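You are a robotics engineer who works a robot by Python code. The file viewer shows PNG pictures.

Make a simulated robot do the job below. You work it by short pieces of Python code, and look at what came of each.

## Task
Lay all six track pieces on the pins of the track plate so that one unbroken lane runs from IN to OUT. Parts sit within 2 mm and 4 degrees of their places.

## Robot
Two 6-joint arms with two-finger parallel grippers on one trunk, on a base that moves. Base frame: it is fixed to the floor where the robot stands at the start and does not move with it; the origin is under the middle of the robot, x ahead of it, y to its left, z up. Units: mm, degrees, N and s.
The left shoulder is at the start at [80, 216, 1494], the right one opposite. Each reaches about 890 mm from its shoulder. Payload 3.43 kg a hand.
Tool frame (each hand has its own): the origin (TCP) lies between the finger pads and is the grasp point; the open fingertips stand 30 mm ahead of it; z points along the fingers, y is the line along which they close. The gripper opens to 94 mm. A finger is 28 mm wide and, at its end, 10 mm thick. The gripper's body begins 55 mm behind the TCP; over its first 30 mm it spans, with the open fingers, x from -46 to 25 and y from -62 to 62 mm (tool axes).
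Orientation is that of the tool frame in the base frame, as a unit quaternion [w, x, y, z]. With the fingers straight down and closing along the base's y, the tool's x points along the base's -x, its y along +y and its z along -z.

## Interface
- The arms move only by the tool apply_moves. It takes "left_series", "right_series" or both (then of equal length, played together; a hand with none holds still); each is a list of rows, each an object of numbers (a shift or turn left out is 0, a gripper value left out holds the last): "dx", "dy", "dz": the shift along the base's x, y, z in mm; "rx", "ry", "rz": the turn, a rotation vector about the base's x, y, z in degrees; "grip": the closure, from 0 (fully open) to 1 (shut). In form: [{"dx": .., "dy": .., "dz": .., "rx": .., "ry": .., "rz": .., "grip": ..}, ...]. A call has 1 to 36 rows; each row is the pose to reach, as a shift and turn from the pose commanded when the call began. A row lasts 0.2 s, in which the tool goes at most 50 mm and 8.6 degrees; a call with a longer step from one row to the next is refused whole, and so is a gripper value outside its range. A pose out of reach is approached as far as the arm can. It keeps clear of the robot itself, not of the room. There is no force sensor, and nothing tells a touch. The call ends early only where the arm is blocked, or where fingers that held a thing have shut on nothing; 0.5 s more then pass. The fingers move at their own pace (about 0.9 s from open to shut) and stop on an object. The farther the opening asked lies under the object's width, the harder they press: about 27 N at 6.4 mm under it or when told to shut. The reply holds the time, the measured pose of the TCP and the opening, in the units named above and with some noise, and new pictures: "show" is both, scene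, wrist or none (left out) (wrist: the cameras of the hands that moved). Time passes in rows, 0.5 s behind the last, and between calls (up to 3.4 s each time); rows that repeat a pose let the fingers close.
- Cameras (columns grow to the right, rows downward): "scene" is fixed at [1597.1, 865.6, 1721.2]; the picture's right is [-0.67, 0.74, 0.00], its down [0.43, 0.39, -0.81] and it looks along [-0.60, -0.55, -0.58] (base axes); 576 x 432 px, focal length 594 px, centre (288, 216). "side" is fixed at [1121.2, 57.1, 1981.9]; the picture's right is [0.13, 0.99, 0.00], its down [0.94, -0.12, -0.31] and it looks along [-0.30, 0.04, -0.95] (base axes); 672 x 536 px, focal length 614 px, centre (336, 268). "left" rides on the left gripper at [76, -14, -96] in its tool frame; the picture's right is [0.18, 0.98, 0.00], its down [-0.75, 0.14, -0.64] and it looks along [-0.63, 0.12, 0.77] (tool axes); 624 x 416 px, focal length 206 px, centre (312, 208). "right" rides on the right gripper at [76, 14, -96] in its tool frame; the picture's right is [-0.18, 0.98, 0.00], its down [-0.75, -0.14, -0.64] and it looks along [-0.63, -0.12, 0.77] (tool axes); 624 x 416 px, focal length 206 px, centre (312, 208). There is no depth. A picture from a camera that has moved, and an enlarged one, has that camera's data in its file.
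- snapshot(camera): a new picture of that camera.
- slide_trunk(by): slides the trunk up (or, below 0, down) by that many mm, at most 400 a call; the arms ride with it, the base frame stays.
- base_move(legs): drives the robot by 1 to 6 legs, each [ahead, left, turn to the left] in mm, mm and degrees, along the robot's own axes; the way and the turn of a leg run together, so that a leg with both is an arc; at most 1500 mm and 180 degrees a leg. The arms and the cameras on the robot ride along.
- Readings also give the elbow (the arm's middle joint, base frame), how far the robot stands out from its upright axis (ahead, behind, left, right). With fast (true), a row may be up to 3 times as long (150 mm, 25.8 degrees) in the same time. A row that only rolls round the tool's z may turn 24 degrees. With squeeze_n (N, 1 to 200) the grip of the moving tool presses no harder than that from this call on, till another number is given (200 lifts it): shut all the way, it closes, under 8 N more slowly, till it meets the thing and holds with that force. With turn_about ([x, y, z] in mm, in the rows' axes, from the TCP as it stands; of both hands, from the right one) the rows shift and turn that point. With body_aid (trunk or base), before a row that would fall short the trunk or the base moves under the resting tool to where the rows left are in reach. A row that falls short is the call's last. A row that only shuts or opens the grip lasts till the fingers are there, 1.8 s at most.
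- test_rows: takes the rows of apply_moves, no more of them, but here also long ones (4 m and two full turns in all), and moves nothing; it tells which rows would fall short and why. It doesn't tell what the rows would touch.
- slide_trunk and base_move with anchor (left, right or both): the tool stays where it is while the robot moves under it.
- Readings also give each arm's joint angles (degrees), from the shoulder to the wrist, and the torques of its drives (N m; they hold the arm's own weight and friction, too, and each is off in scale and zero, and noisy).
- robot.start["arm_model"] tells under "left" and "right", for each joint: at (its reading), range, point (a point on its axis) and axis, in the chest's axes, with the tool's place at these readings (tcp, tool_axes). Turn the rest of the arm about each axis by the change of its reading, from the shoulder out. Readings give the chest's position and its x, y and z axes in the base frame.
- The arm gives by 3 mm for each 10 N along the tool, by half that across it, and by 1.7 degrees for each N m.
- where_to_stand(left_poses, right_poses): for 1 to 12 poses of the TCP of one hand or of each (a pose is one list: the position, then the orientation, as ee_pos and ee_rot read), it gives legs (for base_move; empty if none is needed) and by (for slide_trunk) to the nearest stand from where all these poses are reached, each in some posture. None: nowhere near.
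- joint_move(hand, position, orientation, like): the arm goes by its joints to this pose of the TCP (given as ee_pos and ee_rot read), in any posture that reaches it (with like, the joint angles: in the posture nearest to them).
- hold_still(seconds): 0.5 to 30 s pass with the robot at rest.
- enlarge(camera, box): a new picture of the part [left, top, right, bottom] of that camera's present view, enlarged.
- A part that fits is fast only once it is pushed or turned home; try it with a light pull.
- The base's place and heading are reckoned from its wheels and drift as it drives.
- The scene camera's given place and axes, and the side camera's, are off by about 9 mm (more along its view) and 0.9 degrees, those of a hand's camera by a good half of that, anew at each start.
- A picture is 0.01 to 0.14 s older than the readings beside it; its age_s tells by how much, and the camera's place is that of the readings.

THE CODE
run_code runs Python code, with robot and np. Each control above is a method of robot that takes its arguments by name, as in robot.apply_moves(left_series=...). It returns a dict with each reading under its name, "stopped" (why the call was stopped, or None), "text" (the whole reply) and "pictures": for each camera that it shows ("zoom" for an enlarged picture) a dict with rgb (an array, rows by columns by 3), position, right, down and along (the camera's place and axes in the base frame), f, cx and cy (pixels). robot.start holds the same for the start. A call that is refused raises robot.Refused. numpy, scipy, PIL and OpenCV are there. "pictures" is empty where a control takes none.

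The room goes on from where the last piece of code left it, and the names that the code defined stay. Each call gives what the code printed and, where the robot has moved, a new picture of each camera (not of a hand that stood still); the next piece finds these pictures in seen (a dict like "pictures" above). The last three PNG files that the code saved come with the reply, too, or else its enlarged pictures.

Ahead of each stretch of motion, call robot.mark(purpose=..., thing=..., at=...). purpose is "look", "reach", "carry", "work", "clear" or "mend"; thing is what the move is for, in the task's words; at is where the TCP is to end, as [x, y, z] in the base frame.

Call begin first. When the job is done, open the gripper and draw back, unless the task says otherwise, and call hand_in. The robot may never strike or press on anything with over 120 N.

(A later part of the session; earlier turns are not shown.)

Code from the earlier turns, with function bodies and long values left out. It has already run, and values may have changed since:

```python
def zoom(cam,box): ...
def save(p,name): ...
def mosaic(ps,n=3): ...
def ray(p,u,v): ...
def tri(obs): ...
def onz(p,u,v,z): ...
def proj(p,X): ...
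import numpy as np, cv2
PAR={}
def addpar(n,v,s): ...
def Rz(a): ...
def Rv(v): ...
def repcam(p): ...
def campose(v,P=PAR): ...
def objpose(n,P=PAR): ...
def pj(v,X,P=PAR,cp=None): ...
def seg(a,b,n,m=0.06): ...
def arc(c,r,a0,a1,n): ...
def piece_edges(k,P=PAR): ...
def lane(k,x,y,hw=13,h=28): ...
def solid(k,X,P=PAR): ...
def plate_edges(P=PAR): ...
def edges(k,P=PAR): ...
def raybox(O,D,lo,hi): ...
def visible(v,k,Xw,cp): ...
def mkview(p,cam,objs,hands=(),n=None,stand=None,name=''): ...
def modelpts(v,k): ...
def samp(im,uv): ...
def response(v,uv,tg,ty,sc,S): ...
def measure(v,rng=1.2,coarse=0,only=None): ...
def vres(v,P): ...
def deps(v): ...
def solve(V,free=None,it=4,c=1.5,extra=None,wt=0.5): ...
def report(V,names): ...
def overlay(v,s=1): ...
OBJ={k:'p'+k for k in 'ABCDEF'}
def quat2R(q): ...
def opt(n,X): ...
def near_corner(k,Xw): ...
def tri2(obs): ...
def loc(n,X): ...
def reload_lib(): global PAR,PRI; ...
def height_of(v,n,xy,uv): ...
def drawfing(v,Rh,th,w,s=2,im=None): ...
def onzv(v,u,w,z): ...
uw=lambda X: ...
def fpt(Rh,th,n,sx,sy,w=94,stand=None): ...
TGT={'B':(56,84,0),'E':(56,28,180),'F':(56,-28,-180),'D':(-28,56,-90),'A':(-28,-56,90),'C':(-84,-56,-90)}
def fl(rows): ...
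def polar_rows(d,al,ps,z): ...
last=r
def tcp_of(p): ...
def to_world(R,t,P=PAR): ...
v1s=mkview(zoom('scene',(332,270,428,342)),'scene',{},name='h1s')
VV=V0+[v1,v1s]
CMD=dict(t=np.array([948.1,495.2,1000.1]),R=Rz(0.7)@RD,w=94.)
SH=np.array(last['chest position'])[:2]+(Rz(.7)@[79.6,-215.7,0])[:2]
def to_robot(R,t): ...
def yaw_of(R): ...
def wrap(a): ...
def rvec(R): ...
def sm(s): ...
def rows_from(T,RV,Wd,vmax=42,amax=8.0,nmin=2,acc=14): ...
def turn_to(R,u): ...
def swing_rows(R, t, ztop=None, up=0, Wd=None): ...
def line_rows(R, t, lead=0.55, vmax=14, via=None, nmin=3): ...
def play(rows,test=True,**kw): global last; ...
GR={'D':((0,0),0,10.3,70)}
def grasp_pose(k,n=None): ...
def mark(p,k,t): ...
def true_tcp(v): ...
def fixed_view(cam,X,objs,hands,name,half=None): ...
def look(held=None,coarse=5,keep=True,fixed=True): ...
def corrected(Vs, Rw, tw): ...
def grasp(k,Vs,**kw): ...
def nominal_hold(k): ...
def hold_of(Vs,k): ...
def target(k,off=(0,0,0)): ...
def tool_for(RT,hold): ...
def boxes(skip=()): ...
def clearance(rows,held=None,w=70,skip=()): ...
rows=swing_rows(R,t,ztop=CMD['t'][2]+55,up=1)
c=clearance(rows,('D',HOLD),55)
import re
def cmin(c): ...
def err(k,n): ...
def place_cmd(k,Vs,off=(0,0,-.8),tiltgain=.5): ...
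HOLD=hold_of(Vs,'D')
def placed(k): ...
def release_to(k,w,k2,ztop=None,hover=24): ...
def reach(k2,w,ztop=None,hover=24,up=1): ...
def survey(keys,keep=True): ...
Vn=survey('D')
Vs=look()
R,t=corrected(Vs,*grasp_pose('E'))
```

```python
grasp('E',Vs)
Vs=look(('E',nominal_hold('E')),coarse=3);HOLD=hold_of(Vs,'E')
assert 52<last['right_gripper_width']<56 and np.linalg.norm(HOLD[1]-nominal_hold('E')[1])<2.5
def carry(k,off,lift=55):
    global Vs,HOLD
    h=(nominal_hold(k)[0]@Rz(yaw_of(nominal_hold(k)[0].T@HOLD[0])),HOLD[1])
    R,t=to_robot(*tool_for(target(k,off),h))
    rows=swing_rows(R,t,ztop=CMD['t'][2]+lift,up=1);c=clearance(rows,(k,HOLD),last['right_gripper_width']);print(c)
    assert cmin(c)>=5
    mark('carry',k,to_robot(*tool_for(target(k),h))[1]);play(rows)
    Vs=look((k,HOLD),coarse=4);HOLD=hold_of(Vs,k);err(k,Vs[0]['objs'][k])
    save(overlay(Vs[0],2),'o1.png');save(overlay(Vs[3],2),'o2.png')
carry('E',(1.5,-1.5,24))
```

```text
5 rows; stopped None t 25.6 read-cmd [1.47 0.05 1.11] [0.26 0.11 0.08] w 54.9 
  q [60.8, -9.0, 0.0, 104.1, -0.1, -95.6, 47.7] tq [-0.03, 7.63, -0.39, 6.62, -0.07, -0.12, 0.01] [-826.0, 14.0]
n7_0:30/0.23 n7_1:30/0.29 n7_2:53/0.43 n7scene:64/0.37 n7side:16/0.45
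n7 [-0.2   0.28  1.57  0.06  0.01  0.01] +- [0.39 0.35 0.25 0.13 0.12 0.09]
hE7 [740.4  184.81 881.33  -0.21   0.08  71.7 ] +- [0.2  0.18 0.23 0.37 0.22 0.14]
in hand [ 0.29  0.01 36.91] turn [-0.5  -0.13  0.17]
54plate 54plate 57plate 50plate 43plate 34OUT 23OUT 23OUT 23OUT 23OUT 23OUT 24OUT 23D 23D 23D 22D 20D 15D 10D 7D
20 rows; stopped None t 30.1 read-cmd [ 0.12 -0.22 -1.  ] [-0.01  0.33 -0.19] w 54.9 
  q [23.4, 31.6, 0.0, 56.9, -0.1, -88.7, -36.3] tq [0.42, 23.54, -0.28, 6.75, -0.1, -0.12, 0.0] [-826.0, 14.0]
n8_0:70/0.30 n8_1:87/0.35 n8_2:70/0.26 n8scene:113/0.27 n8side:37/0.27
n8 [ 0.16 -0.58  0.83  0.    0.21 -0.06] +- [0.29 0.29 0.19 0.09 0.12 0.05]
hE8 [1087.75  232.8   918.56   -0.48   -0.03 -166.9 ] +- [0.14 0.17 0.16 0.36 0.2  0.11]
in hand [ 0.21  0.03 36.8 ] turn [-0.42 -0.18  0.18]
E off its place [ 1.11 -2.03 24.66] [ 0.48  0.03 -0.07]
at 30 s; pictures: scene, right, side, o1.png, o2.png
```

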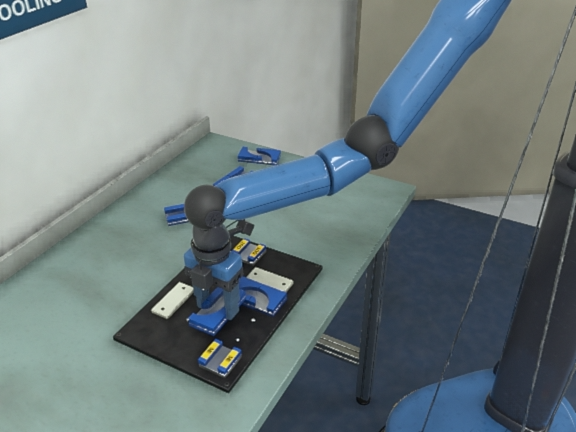

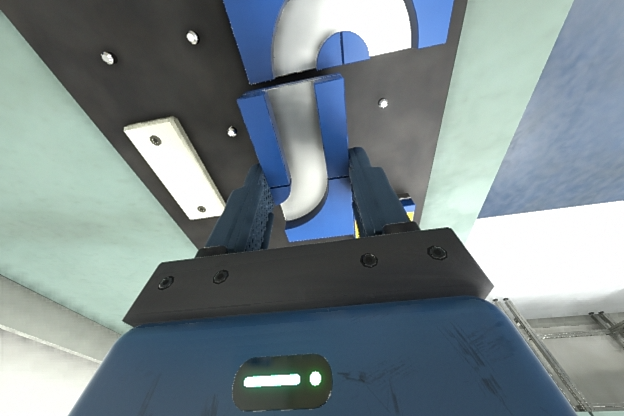

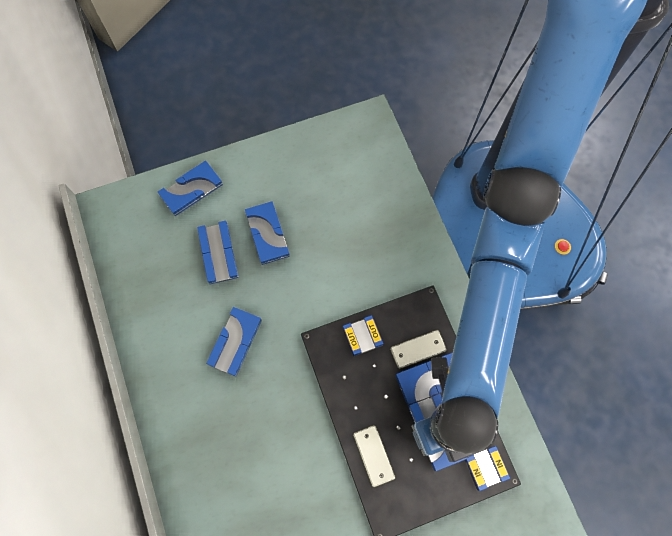

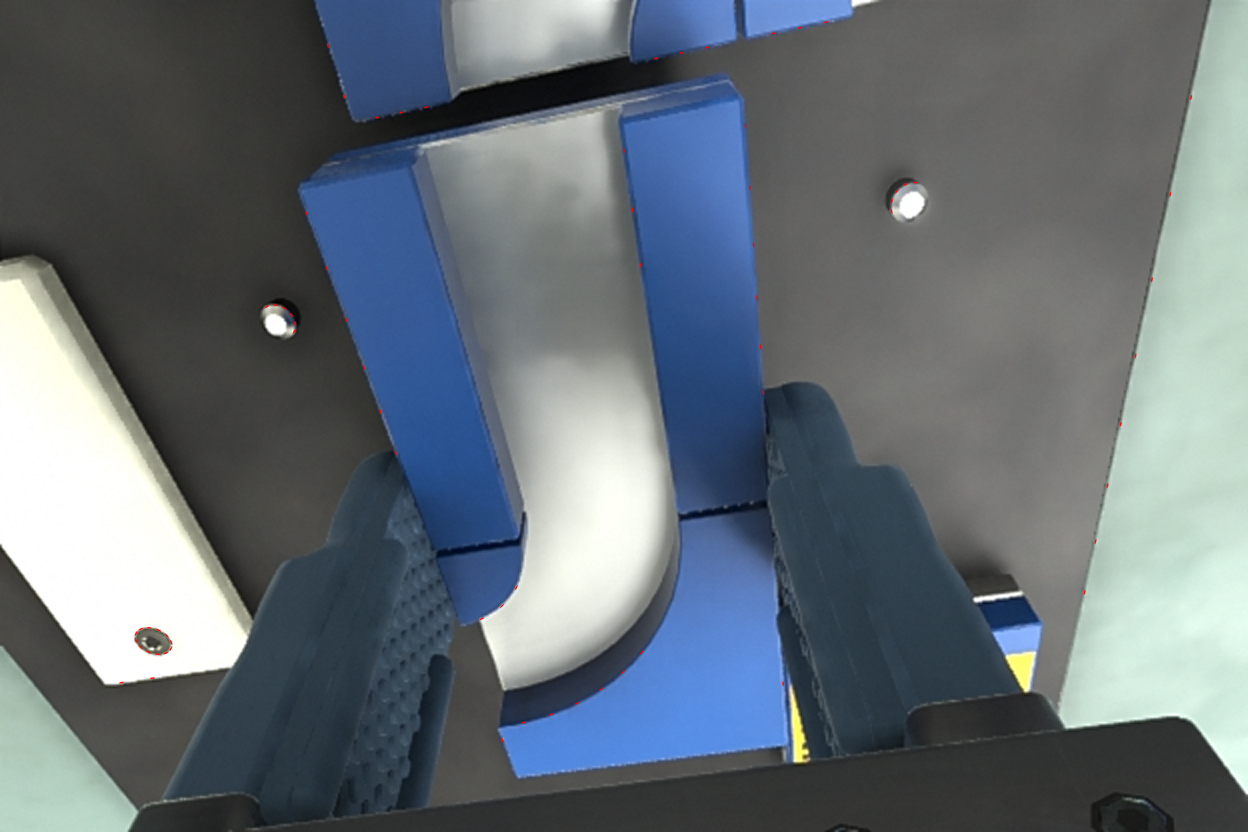

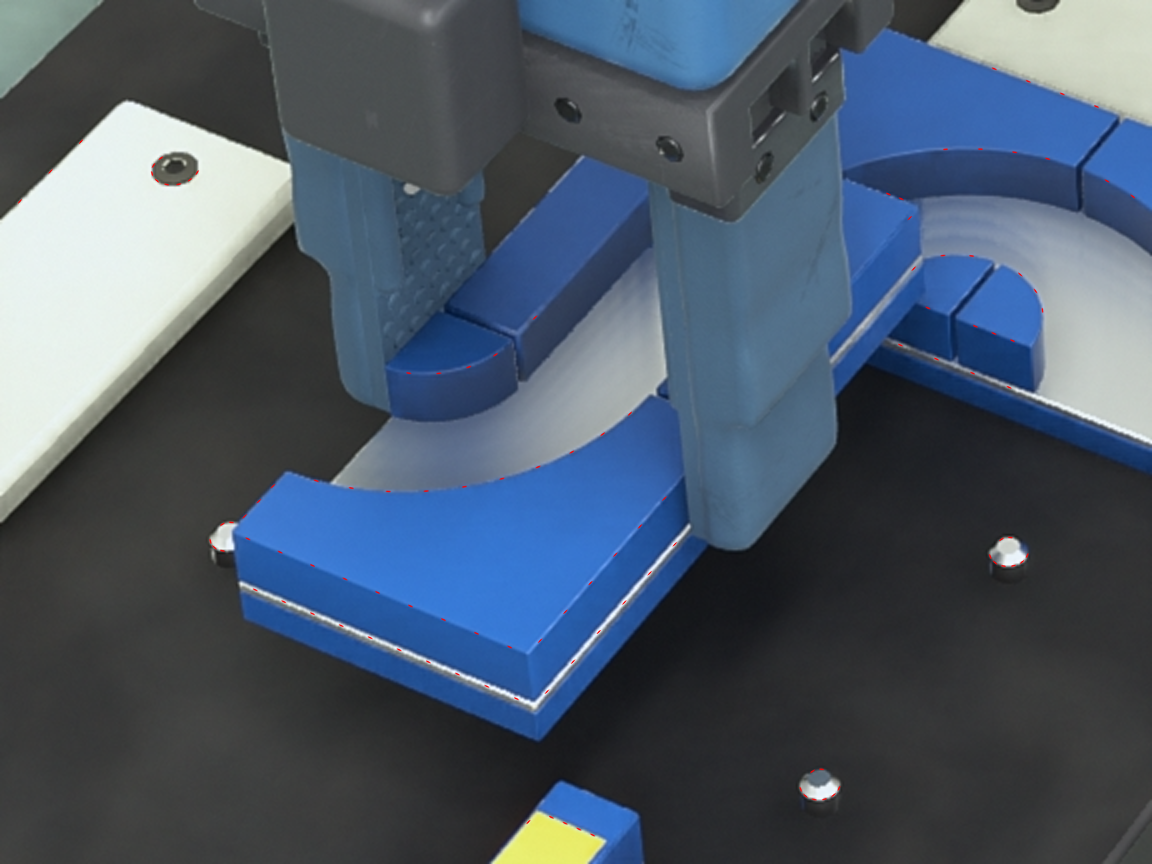

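```python
def lower(k,mid,end=(0,0),zend=-1.6):
    global Vs,HOLD
    R,t=place_cmd(k,Vs,(*end,zend));Rp=Rv(PAR['st1'][3:]).T@objpose('plate')[0]
    m=(Rp@[mid[0]-end[0],mid[1]-end[1],0])[:2];z=np.linspace(CMD['t'][2]-t[2]+zend,zend,200)
    a=sm((z[0]-z)/max(z[0]-19.5,2.5));b=sm((17-z)/9)
    o=(CMD['t'][:2]-t[:2])*(1-a[:,None])+m*(a*(1-b))[:,None]
    rows=rows_from(np.c_[t[:2]+o,t[2]+z-zend],turn_to(R,a),None,vmax=4.5,acc=3,nmin=3)
    mark('carry',k,t);play(rows)
    Vs=look((k,HOLD),coarse=3);HOLD=hold_of(Vs,k);e=err(k,Vs[0]['objs'][k])
    save(overlay(Vs[3],2),'o2.png');return e
e=lower('E',(1.1,-1.5))
```

```text
move [ -1.6    1.84 -26.26] [-0.23 -0.07  0.07]
8 rows; stopped None t 32.0 read-cmd [ 1.12 -0.17  1.26] [-0.21  0.12 -0.26] w 54.9 
  q [23.1, 32.0, 0.0, 51.6, -0.4, -83.4, -35.9] tq [0.25, 21.73, -0.51, 6.24, 0.35, 0.34, -0.22] [-826.0, 14.0]
n9_0:67/0.28 n9_1:98/0.34 n9_2:71/0.33 n9scene:110/0.25 n9side:41/0.36
n9 [ 0.23  0.18  1.84 -0.13  0.07 -0.18] +- [0.22 0.23 0.16 0.08 0.1  0.05]
hE9 [1086.55  234.83  893.47   -0.09    0.02 -166.91] +- [0.15 0.16 0.16 0.38 0.22 0.11]
in hand [ 0.26  0.06 36.82] turn [-0.43 -0.11  0.14]
E off its place [ 0.41  0.22 -0.44] [ 0.09 -0.02 -0.08]
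at 32 s; pictures: scene, right, side, o2.png
```

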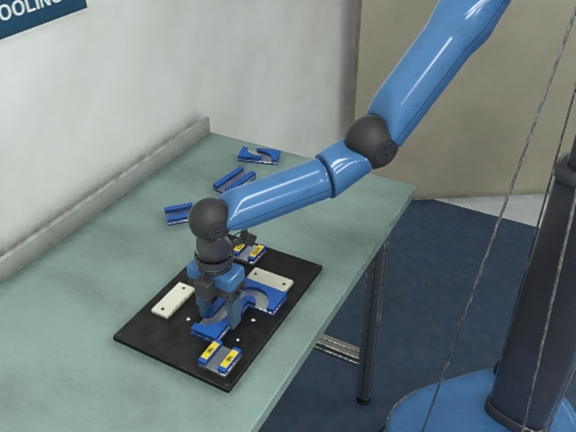

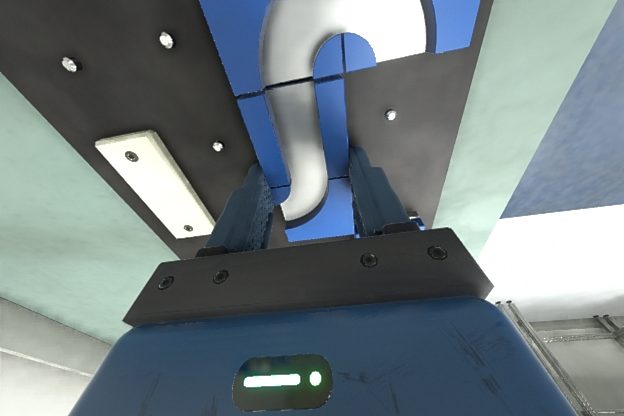

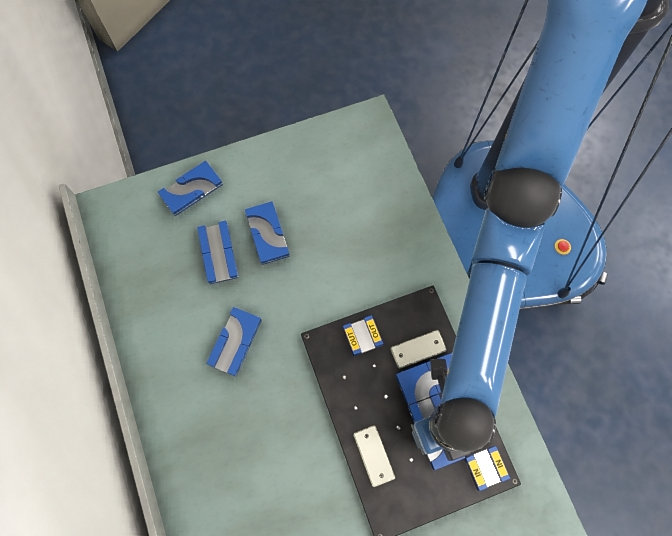

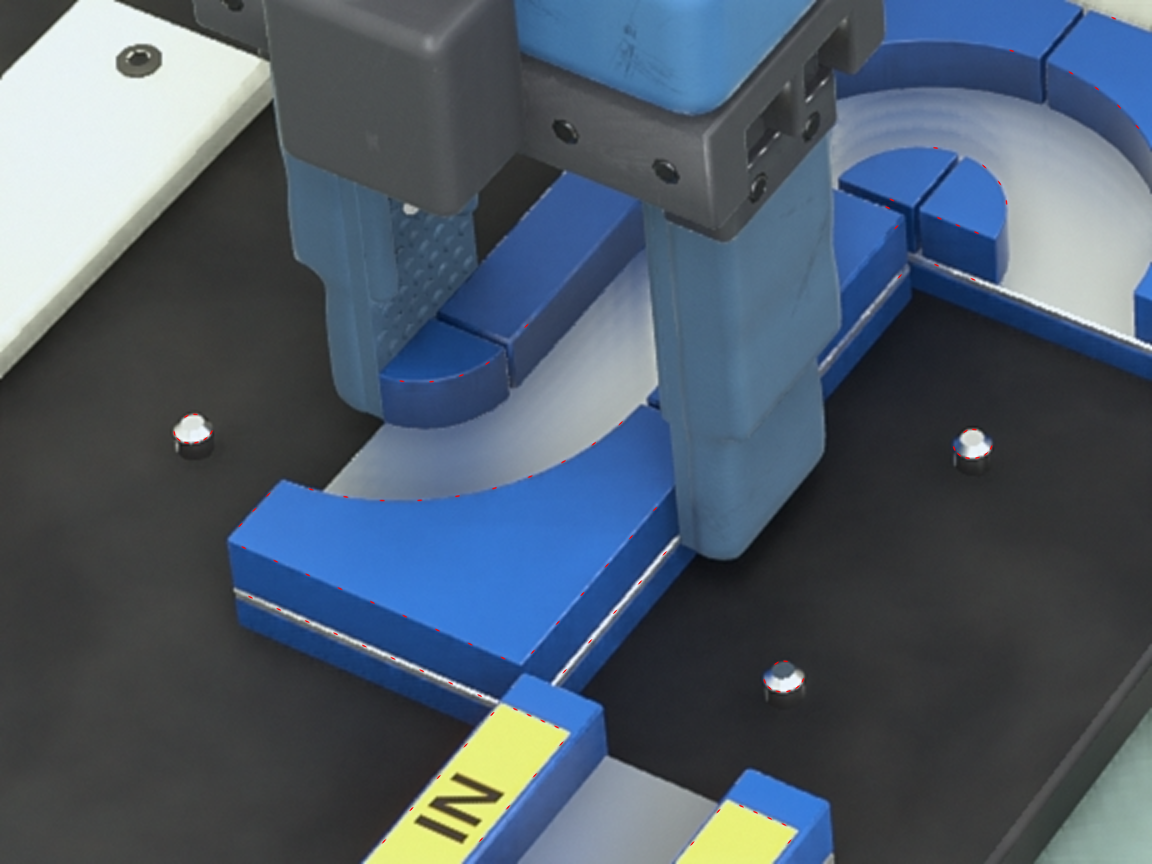

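```python
GR['C']=((18,0),0,3.5,70)
def refit(last_n=40):
    V=[v for v in VV if v['cam']=='right' and v.get('stand')]+[v1s]
    solve(V,free=['st1']+[v['n'] for v in V if v.get('n')],it=2);print('st1',PAR['st1'])
refit()
release_to('E',70,'C',hover=27)
Vn=survey('DE');Vs=look()
R,t=corrected(Vs,*grasp_pose('C'));print(t-CMD['t'],rvec(R@CMD['R'].T))
save(overlay(Vs[0],2),'o1.png')
```

```text
st1 [-8.77 -2.78  1.23  0.04 -0.03 -0.4 ]
1 rows; stopped None t 33.0 read-cmd [ 1.12 -0.07 -1.14] [-0.21  0.12 -0.26] w 69.8 
  q [23.1, 32.0, 0.0, 51.3, -0.4, -83.1, -35.9] tq [0.43, 22.13, -0.67, 6.36, -0.16, -0.21, -0.06] [-826.0, 14.0]
3pins 7E 21E 23E 24D 24D 23OUT 23OUT 23OUT 38OUT 54C 33C 26C 19C 15C
15 rows; stopped None t 36.5 read-cmd [ 0.89 -0.47  1.38] [ 0.04 -0.03  0.13] w 69.8 
  q [76.7, 18.5, 0.0, 75.4, 0.0, -93.9, -87.2] tq [0.18, 17.58, -0.22, 6.44, -0.24, -0.13, -0.05] [-826.0, 14.0]
svDscene:206/0.27 svDside:126/0.31 svEscene:210/0.23 svEside:109/0.29
D off its place [-0.36  0.26 -0.46] [-0.02 -0.02 -0.02]
E off its place [ 0.45  0.31 -0.48] [-0.05 -0.16 -0.02]
n10_0:97/0.29 n10_1:119/0.31 n10_2:70/0.21 n10scene:121/0.26 n10side:51/0.35
n10 [-0.41 -0.2   1.06 -0.06 -0.02  0.01] +- [0.34 0.29 0.26 0.1  0.13 0.09]
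[  0.37   0.28 -28.09] [ 0.06  0.02 -0.01]
at 36 s; pictures: scene, right, side, o1.png
```

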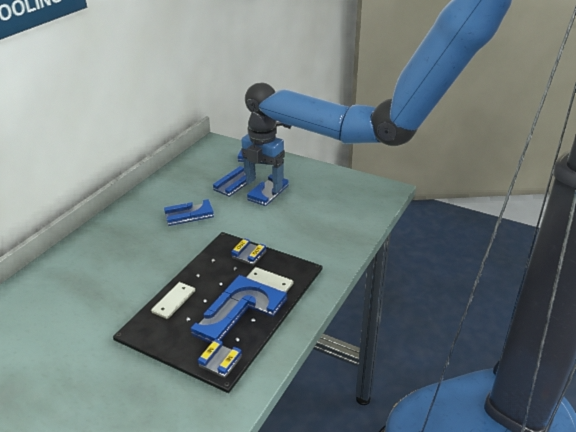

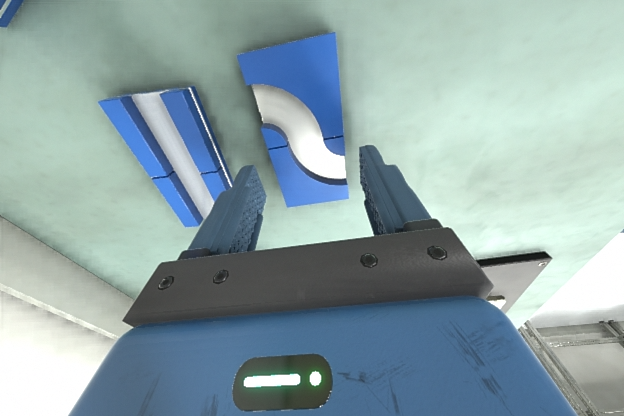

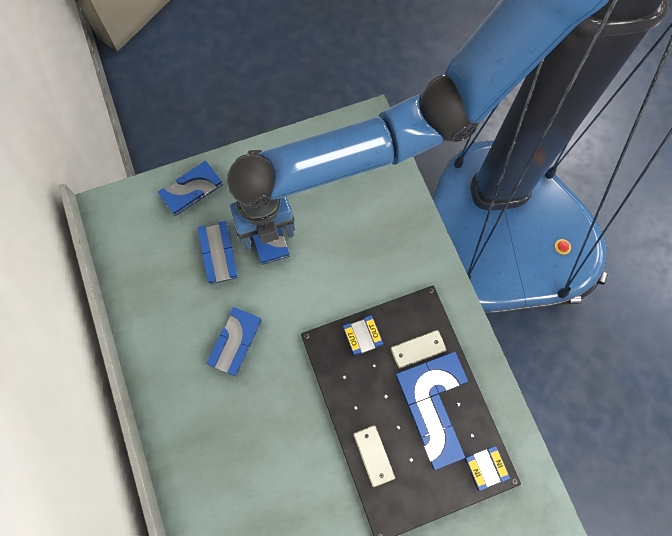

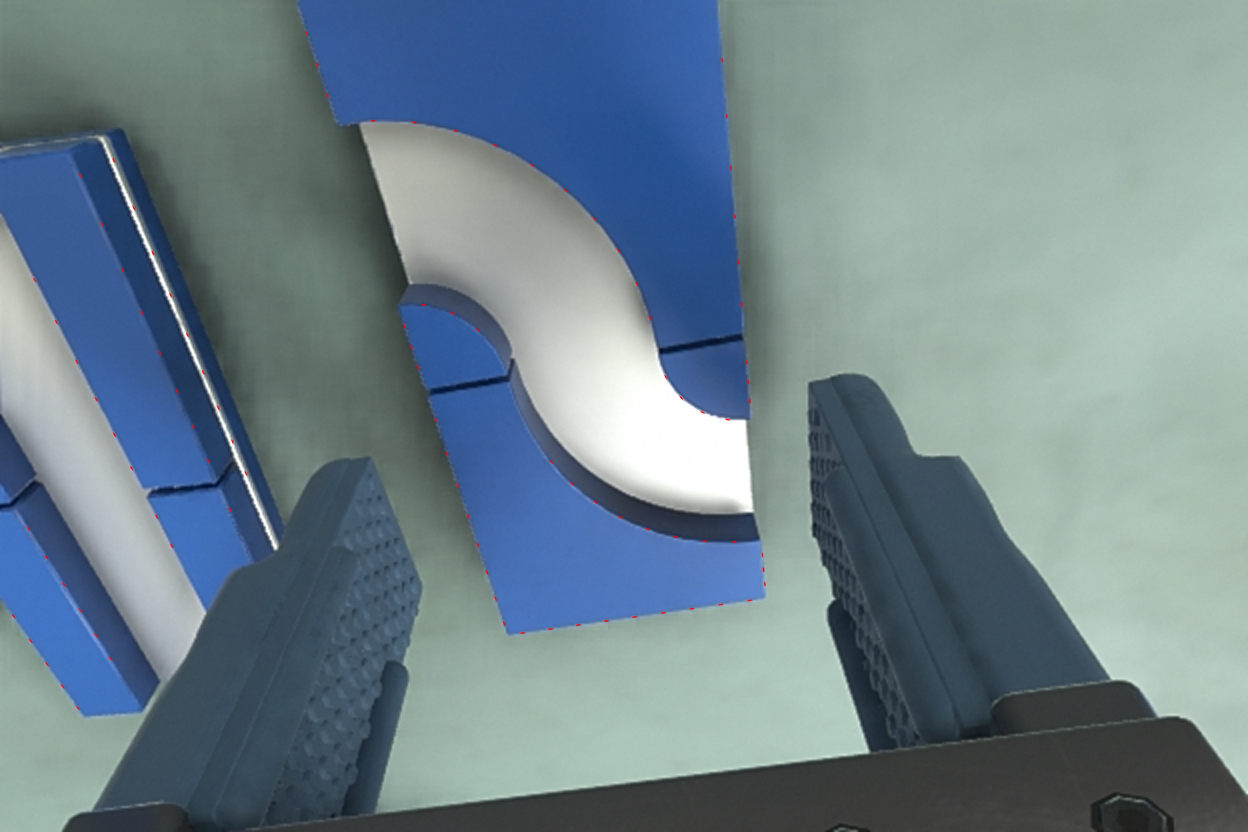

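```python
grasp('C',Vs)
Vs=look(('C',nominal_hold('C')),coarse=3);HOLD=hold_of(Vs,'C')
assert 52<last['right_gripper_width']<56 and np.linalg.norm(HOLD[1]-nominal_hold('C')[1])<2.5
carry('C',(1.5,-1.5,24))
```

```text
5 rows; stopped None t 38.8 read-cmd [ 0.61  0.05 -0.53] [-0.01 -0.05  0.03] w 54.7 
  q [76.5, 19.0, 0.0, 69.4, 0.0, -88.3, -87.0] tq [0.16, 18.74, -0.35, 6.22, -0.16, -0.28, -0.09] [-826.0, 14.0]
n11_0:79/0.36 n11_1:116/0.38 n11_2:53/0.23 n11scene:104/0.38 n11side:47/0.43
n11 [-0.08 -0.15 -0.04 -0.08  0.02 -0.06] +- [0.32 0.31 0.33 0.11 0.14 0.14]
hC11 [687.74 -15.03 881.46   0.    -0.    10.81] +- [0.15 0.18 0.2  0.27 0.16 0.14]
in hand [17.82  0.04 32.29] turn [-0.02 -0.05 -0.05]
33B 33B 42B 56B 60B 57F 48plate 43plate 30OUT 25OUT 25OUT 23OUT 18OUT 11OUT 6OUT
15 rows; stopped None t 42.4 read-cmd [-0.35 -0.24 -0.7 ] [-0.21  0.02 -0.04] w 55.0 
  q [42.1, 25.9, 0.0, 65.3, -0.3, -91.1, 35.2] tq [0.08, 21.48, -0.7, 7.33, -0.11, -0.16, -0.09] [-826.0, 14.0]
n12_0:108/0.32 n12_1:169/0.28 n12_2:134/0.26 n12scene:160/0.39 n12side:18/0.36
n12 [-1.43  0.63 -0.59 -0.19  0.07 -0.06] +- [0.18 0.17 0.14 0.07 0.04 0.03]
hC12 [969.15 119.92 917.51  -0.15  -0.16 -76.95] +- [0.13 0.12 0.13 0.25 0.13 0.11]
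in hand [17.81  0.01 32.29] turn [0.03 0.01 0.01]
C off its place [-0.09 -0.91 23.61] [-0.16  0.15 -0.13]
at 42 s; pictures: scene, right, side, o1.png, o2.png
```

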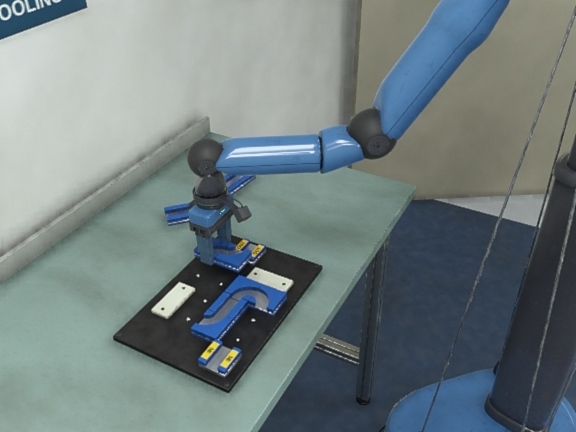

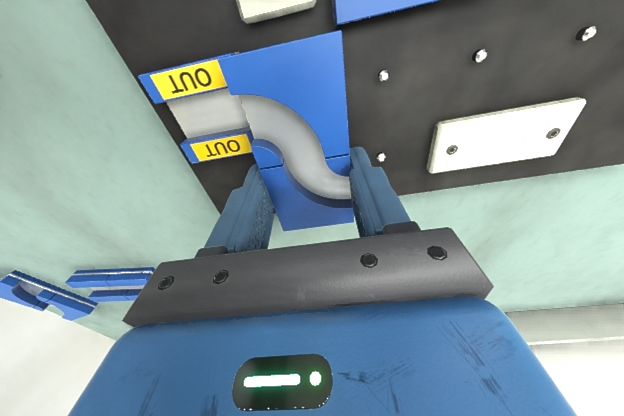

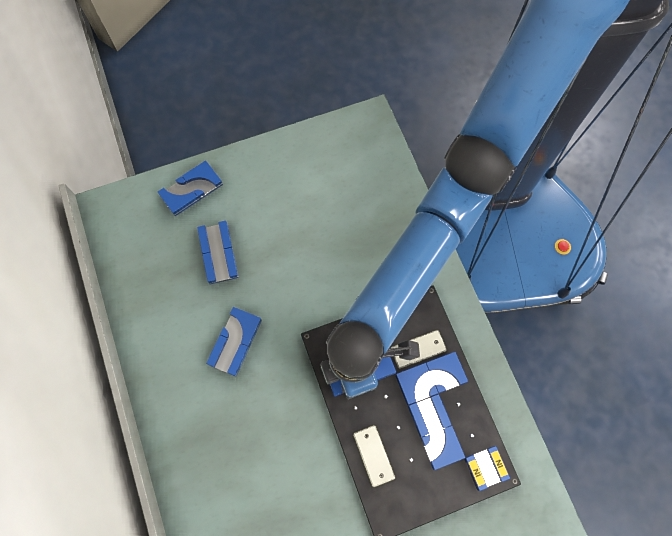

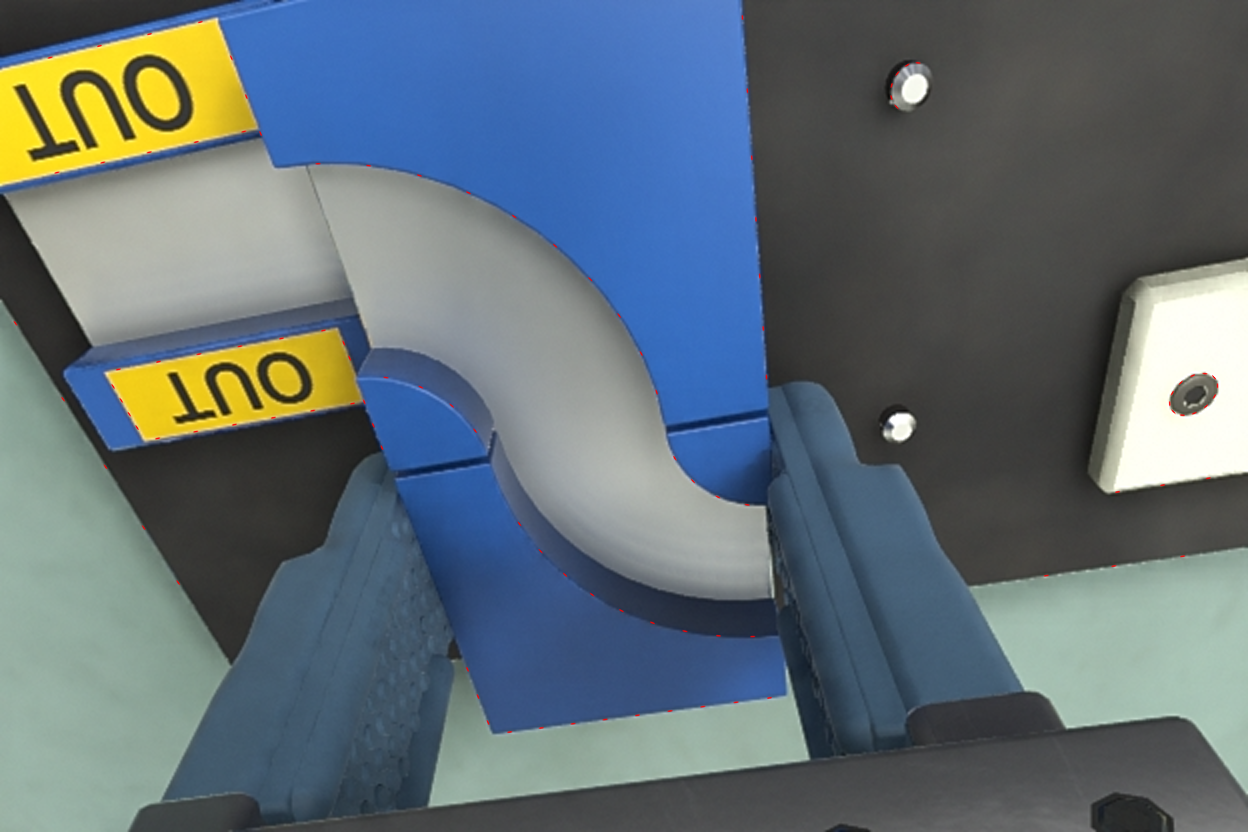

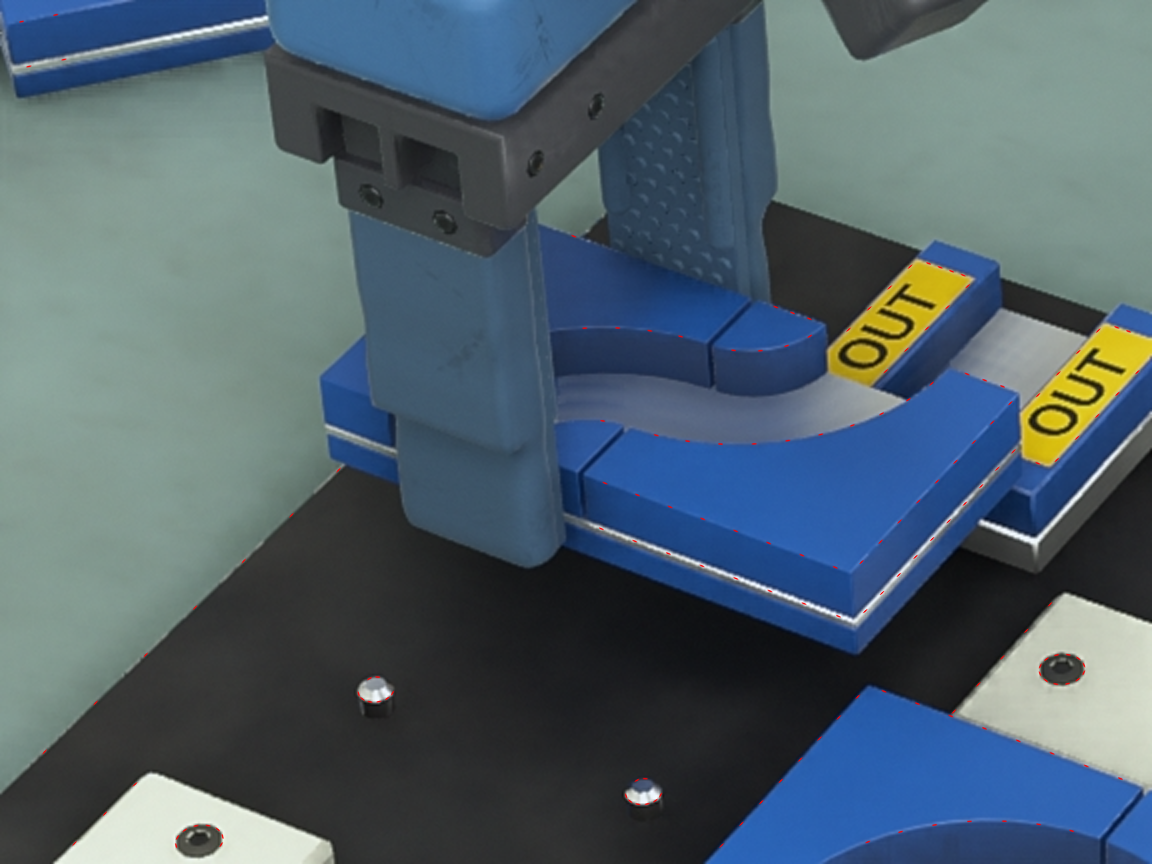

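```python
e=lower('C',(1.0,-1.0),end=(-.2,0),zend=-1.9)
```

```text
move [ -0.32   0.8  -25.53] [ 0.09 -0.05  0.13]
7 rows; stopped None t 44.1 read-cmd [0.68 0.86 1.33] [ 0.02  0.11 -0.16] w 55.0 
  q [42.2, 26.9, 0.0, 59.2, 0.0, -86.2, 35.0] tq [0.57, 23.28, -0.35, 7.58, -0.3, 0.84, 0.07] [-826.0, 14.0]
n13_0:89/0.19 n13_1:150/0.27 n13_2:116/0.20 n13scene:187/0.31 n13side:17/0.30
n13 [-0.98 -0.07  1.09  0.02 -0.02 -0.09] +- [0.17 0.15 0.15 0.08 0.05 0.03]
hC13 [969.42 120.57 893.54   0.04   0.17 -76.92] +- [0.12 0.12 0.13 0.26 0.14 0.12]
in hand [17.85 -0.02 32.2 ] turn [0.05 0.08 0.08]
C off its place [ 0.32 -0.34 -0.36] [ 0.17 -0.04 -0.1 ]
at 44 s; pictures: scene, right, side, o2.png
```

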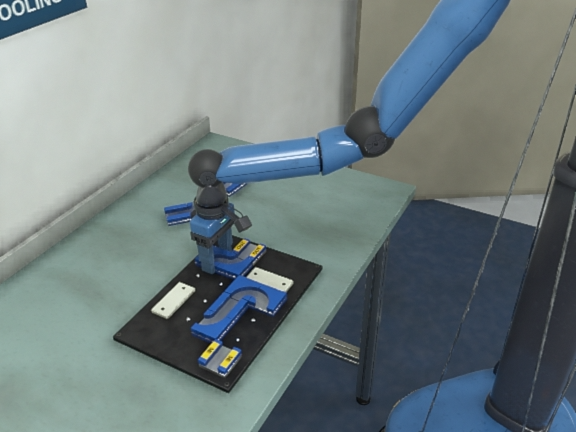

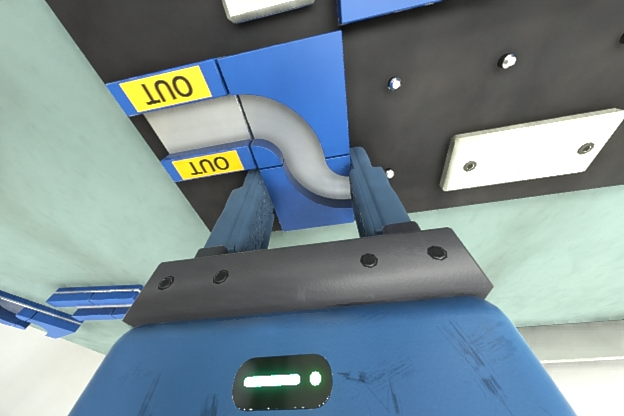

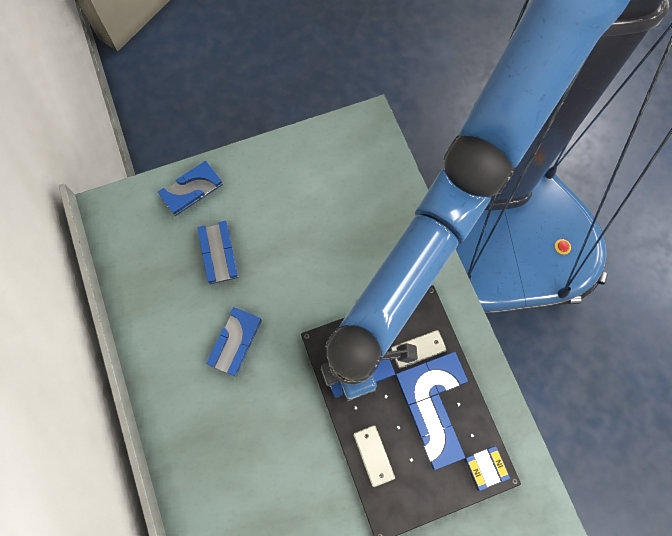

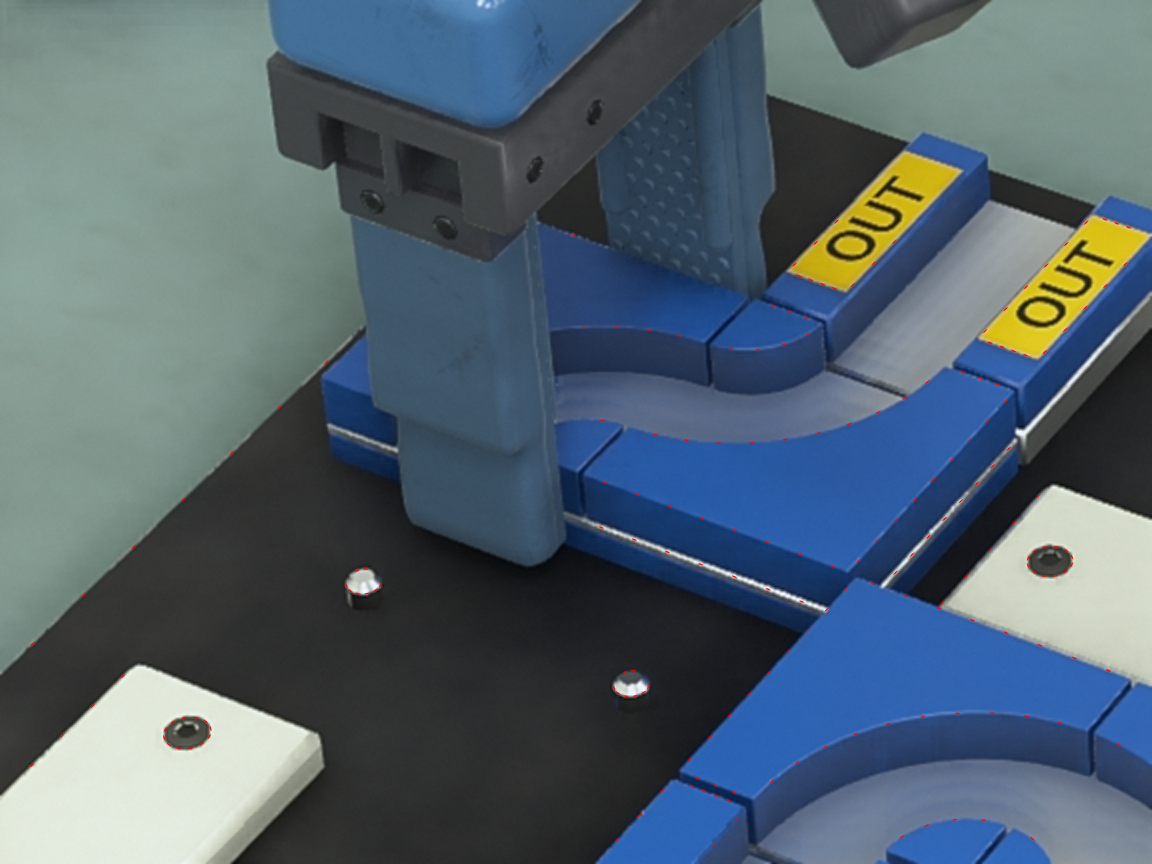

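```python
GR['A']=((9,-20.1),180,9.6,23.5);GR['B']=((0,20.25),0,9.6,26);GR['F']=((13.5,20.25),0,10.3,26)
placed('C');mark('clear','C',CMD['t']+[0,0,42])
play([dict(grip=1-70/94),dict(dz=8.),dict(dz=24.),dict(dz=37.),dict(dz=42.)])
mark('reach','A',to_robot(*grasp_pose('A'))[1])
last=robot.slide_trunk(by=-95,anchor='right');print(last['text']);print(np.array(last['right_ee_pos'])-CMD['t'],rvec(quat2R(last['right_ee_rot'])@CMD['R'].T))
Vs=look(keep=False,fixed=False)
save(overlay(Vs[0],2),'o1.png')
```

```text
5 rows; stopped None t 45.7 read-cmd [ 1.68  0.06 -0.47] [ 0.02  0.11 -0.16] w 69.9 
  q [42.2, 26.0, 0.0, 68.3, 0.0, -94.4, 35.0] tq [0.35, 21.63, -0.58, 6.35, -0.12, -0.2, -0.09] [-826.0, 14.0]
time_s: 47.7
left_ee_pos: [1127.0, 925.4, 1011.8]
left_ee_rot: [0.0, -0.006, 1.0, 0.0]
left_gripper_width: 94.2
left_joint angles: [4.5, 33.2, 0.0, 81.5, 0.0, -114.7, -4.5]
left_joint torques: [-0.16, 14.32, 0.25, 6.49, -0.08, 0.16, 0.13]
left_elbow: [827.6, 899.4, 1118.3]
right_ee_pos: [984.8, 107.8, 965.9]
right_ee_rot: [-0.001, 0.619, 0.785, 0.0]
right_gripper_width: 69.9
right_joint angles: [42.1, 27.7, 0.0, 82.6, 0.0, -110.4, 35.1]
right_joint torques: [0.4, 21.85, -0.65, 6.04, -0.08, -0.09, -0.1]
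right_elbow: [750.7, 313.2, 1097.6]
trunk travel left (down, up): [-731.0, 109.0]
robot x, y, heading: [522.4, 660.0, 0.6]
stands out: [658.0, 384.0, 378.0, 613.0]
chest position: [519.6, 661.1, 1398.9]
chest axes: [[0.9999, 0.0128, -0.0004], [-0.0128, 0.9999, 0.0001], [0.0004, -0.0001, 1.0]]
[1.18 0.56 0.53] [ 0.02  0.11 -0.16]
n14_0:132/0.63 n14_1:202/0.53 n14_2:163/0.63
n14 [ 0.4  -0.3   0.96 -0.13 -0.05 -0.08] +- [0.15 0.19 0.15 0.07 0.04 0.03]
at 48 s; pictures: scene, right, left, side, o1.png
```

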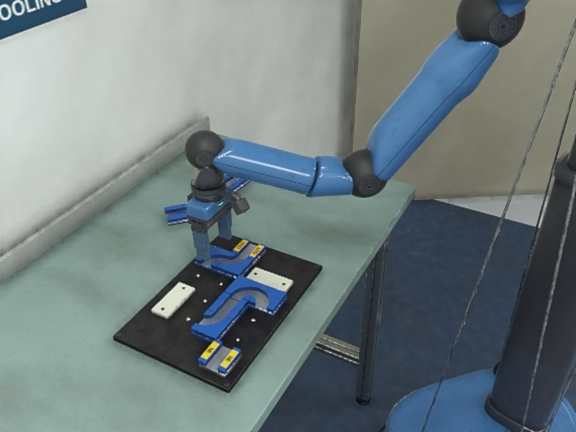

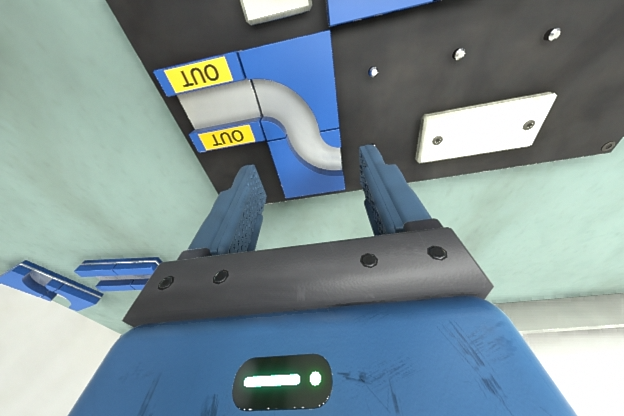

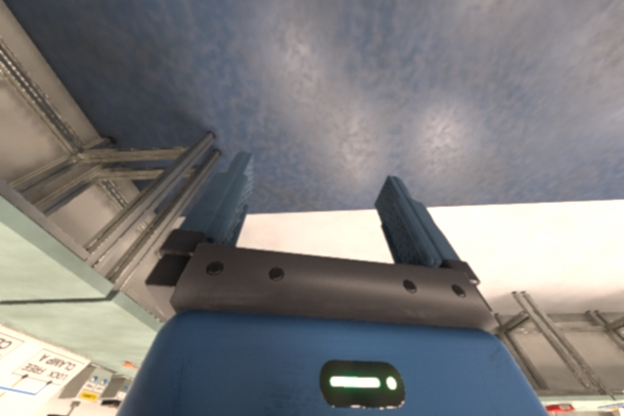

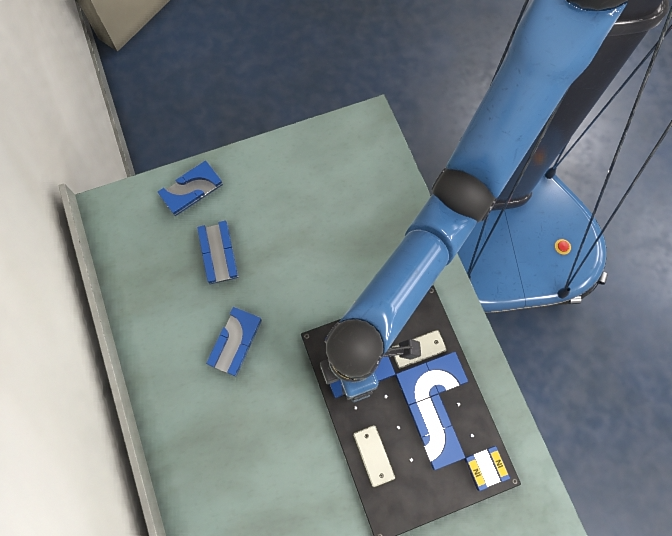

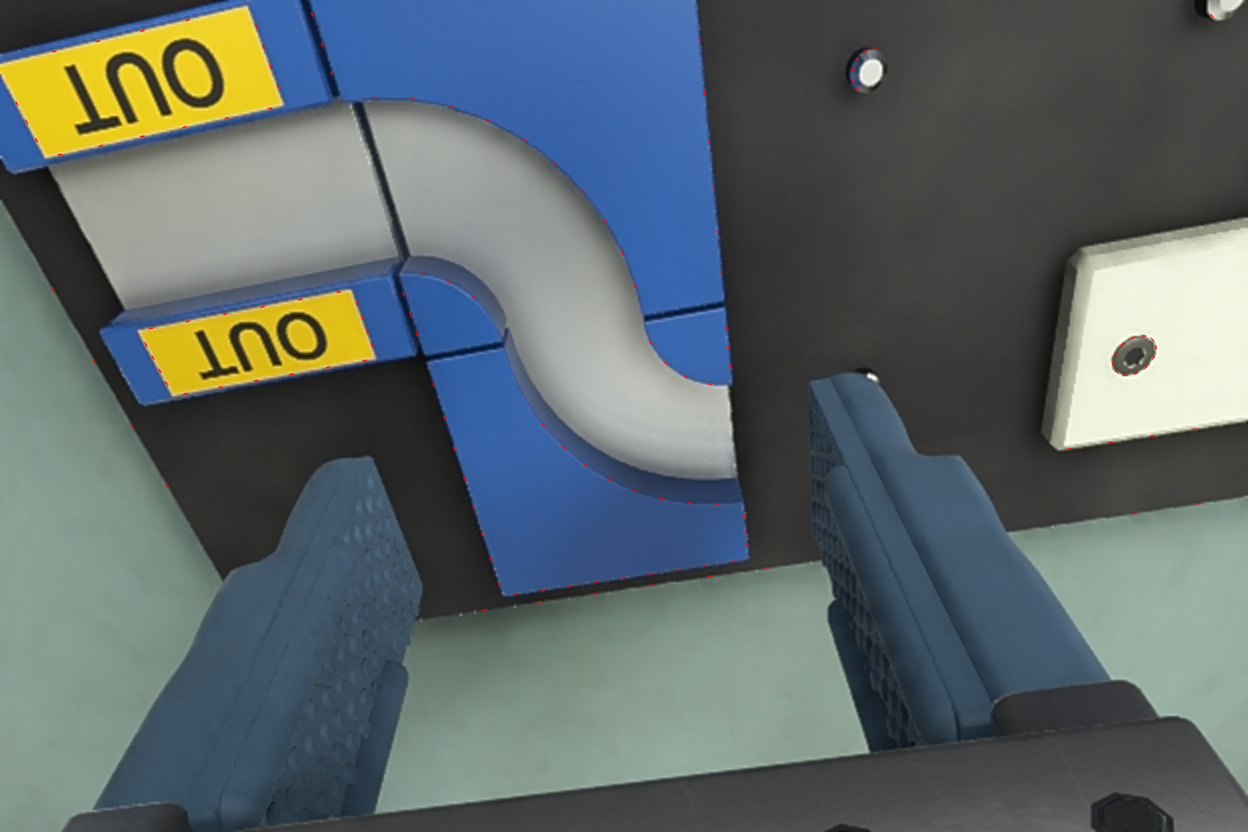

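```python
def swing_rows(R,t,ztop=None,up=0,Wd=None):
    t0=CMD['t'];a=t0[:2]-SH;b=t[:2]-SH;s=np.linspace(0,1,400)
    u=sm((s-(.14 if up else 0))/(1-(.14 if up else 0)-.04))
    d=np.linalg.norm(a)+(np.linalg.norm(b)-np.linalg.norm(a))*u;a0,a1=np.arctan2(a[1],a[0]),np.arctan2(b[1],b[0]);al=a0+(a1-a0)*u
    XA=SH+d[:,None]*np.c_[np.cos(al),np.sin(al)];XL=t0[:2]+(t[:2]-t0[:2])*u[:,None]
    for f in np.linspace(0,1,11):
        XY=XL+(XA-XL)*f
        if np.linalg.norm(XY-SH,axis=1).min()>min(500,d.min()-1): break
    if ztop is None: z=t0[2]+(t[2]-t0[2])*sm((s-.5)/.5)
    else: z=t0[2]+(ztop-t0[2])*sm(s/.22)+(t[2]-ztop)*sm((s-.72)/.28)
    return rows_from(np.c_[XY,z],turn_to(R,u),Wd)
reach('A',70,hover=19,up=0)
Vn=survey('C');Vs=look()
R,t=corrected(Vs,*grasp_pose('A'));print(t-CMD['t'],rvec(R@CMD['R'].T))
save(drawfing(Vs[0],*grasp_pose('A'),23.5,2,overlay(Vs[0],2)),'o1.png');save(drawfing(Vs[3],*true_tcp(Vs[0]),23.5,2,overlay(Vs[3],2)),'o2.png')
```

```text
25C 25C 25C 25C 43plate 43plate 41B 36B 34B 30B 25B 19A 14A 11A
14 rows; stopped None t 51.0 read-cmd [1.46 0.49 2.22] [-0.06  0.03 -0.18] w 23.0 
  q [90.7, 39.3, 0.0, 57.8, 0.0, -97.1, -30.0] tq [0.41, 24.84, -0.18, 6.48, -0.17, -0.21, -0.02] [-731.0, 109.0]
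svCscene:249/0.32 svCside:113/0.19
C off its place [ 0.28 -0.38 -0.36] [-0.04  0.08 -0.06]
n15_0:57/0.33 n15_1:51/0.31 n15_2:124/0.32 n15scene:133/0.29 n15side:30/0.33
n15 [-0.03  1.11  1.83  0.04 -0.16 -0.17] +- [0.16 0.36 0.26 0.12 0.05 0.04]
[ -0.02  -1.1  -20.85] [-0.04  0.16  0.17]
at 51 s; pictures: scene, right, side, o1.png, o2.png
```

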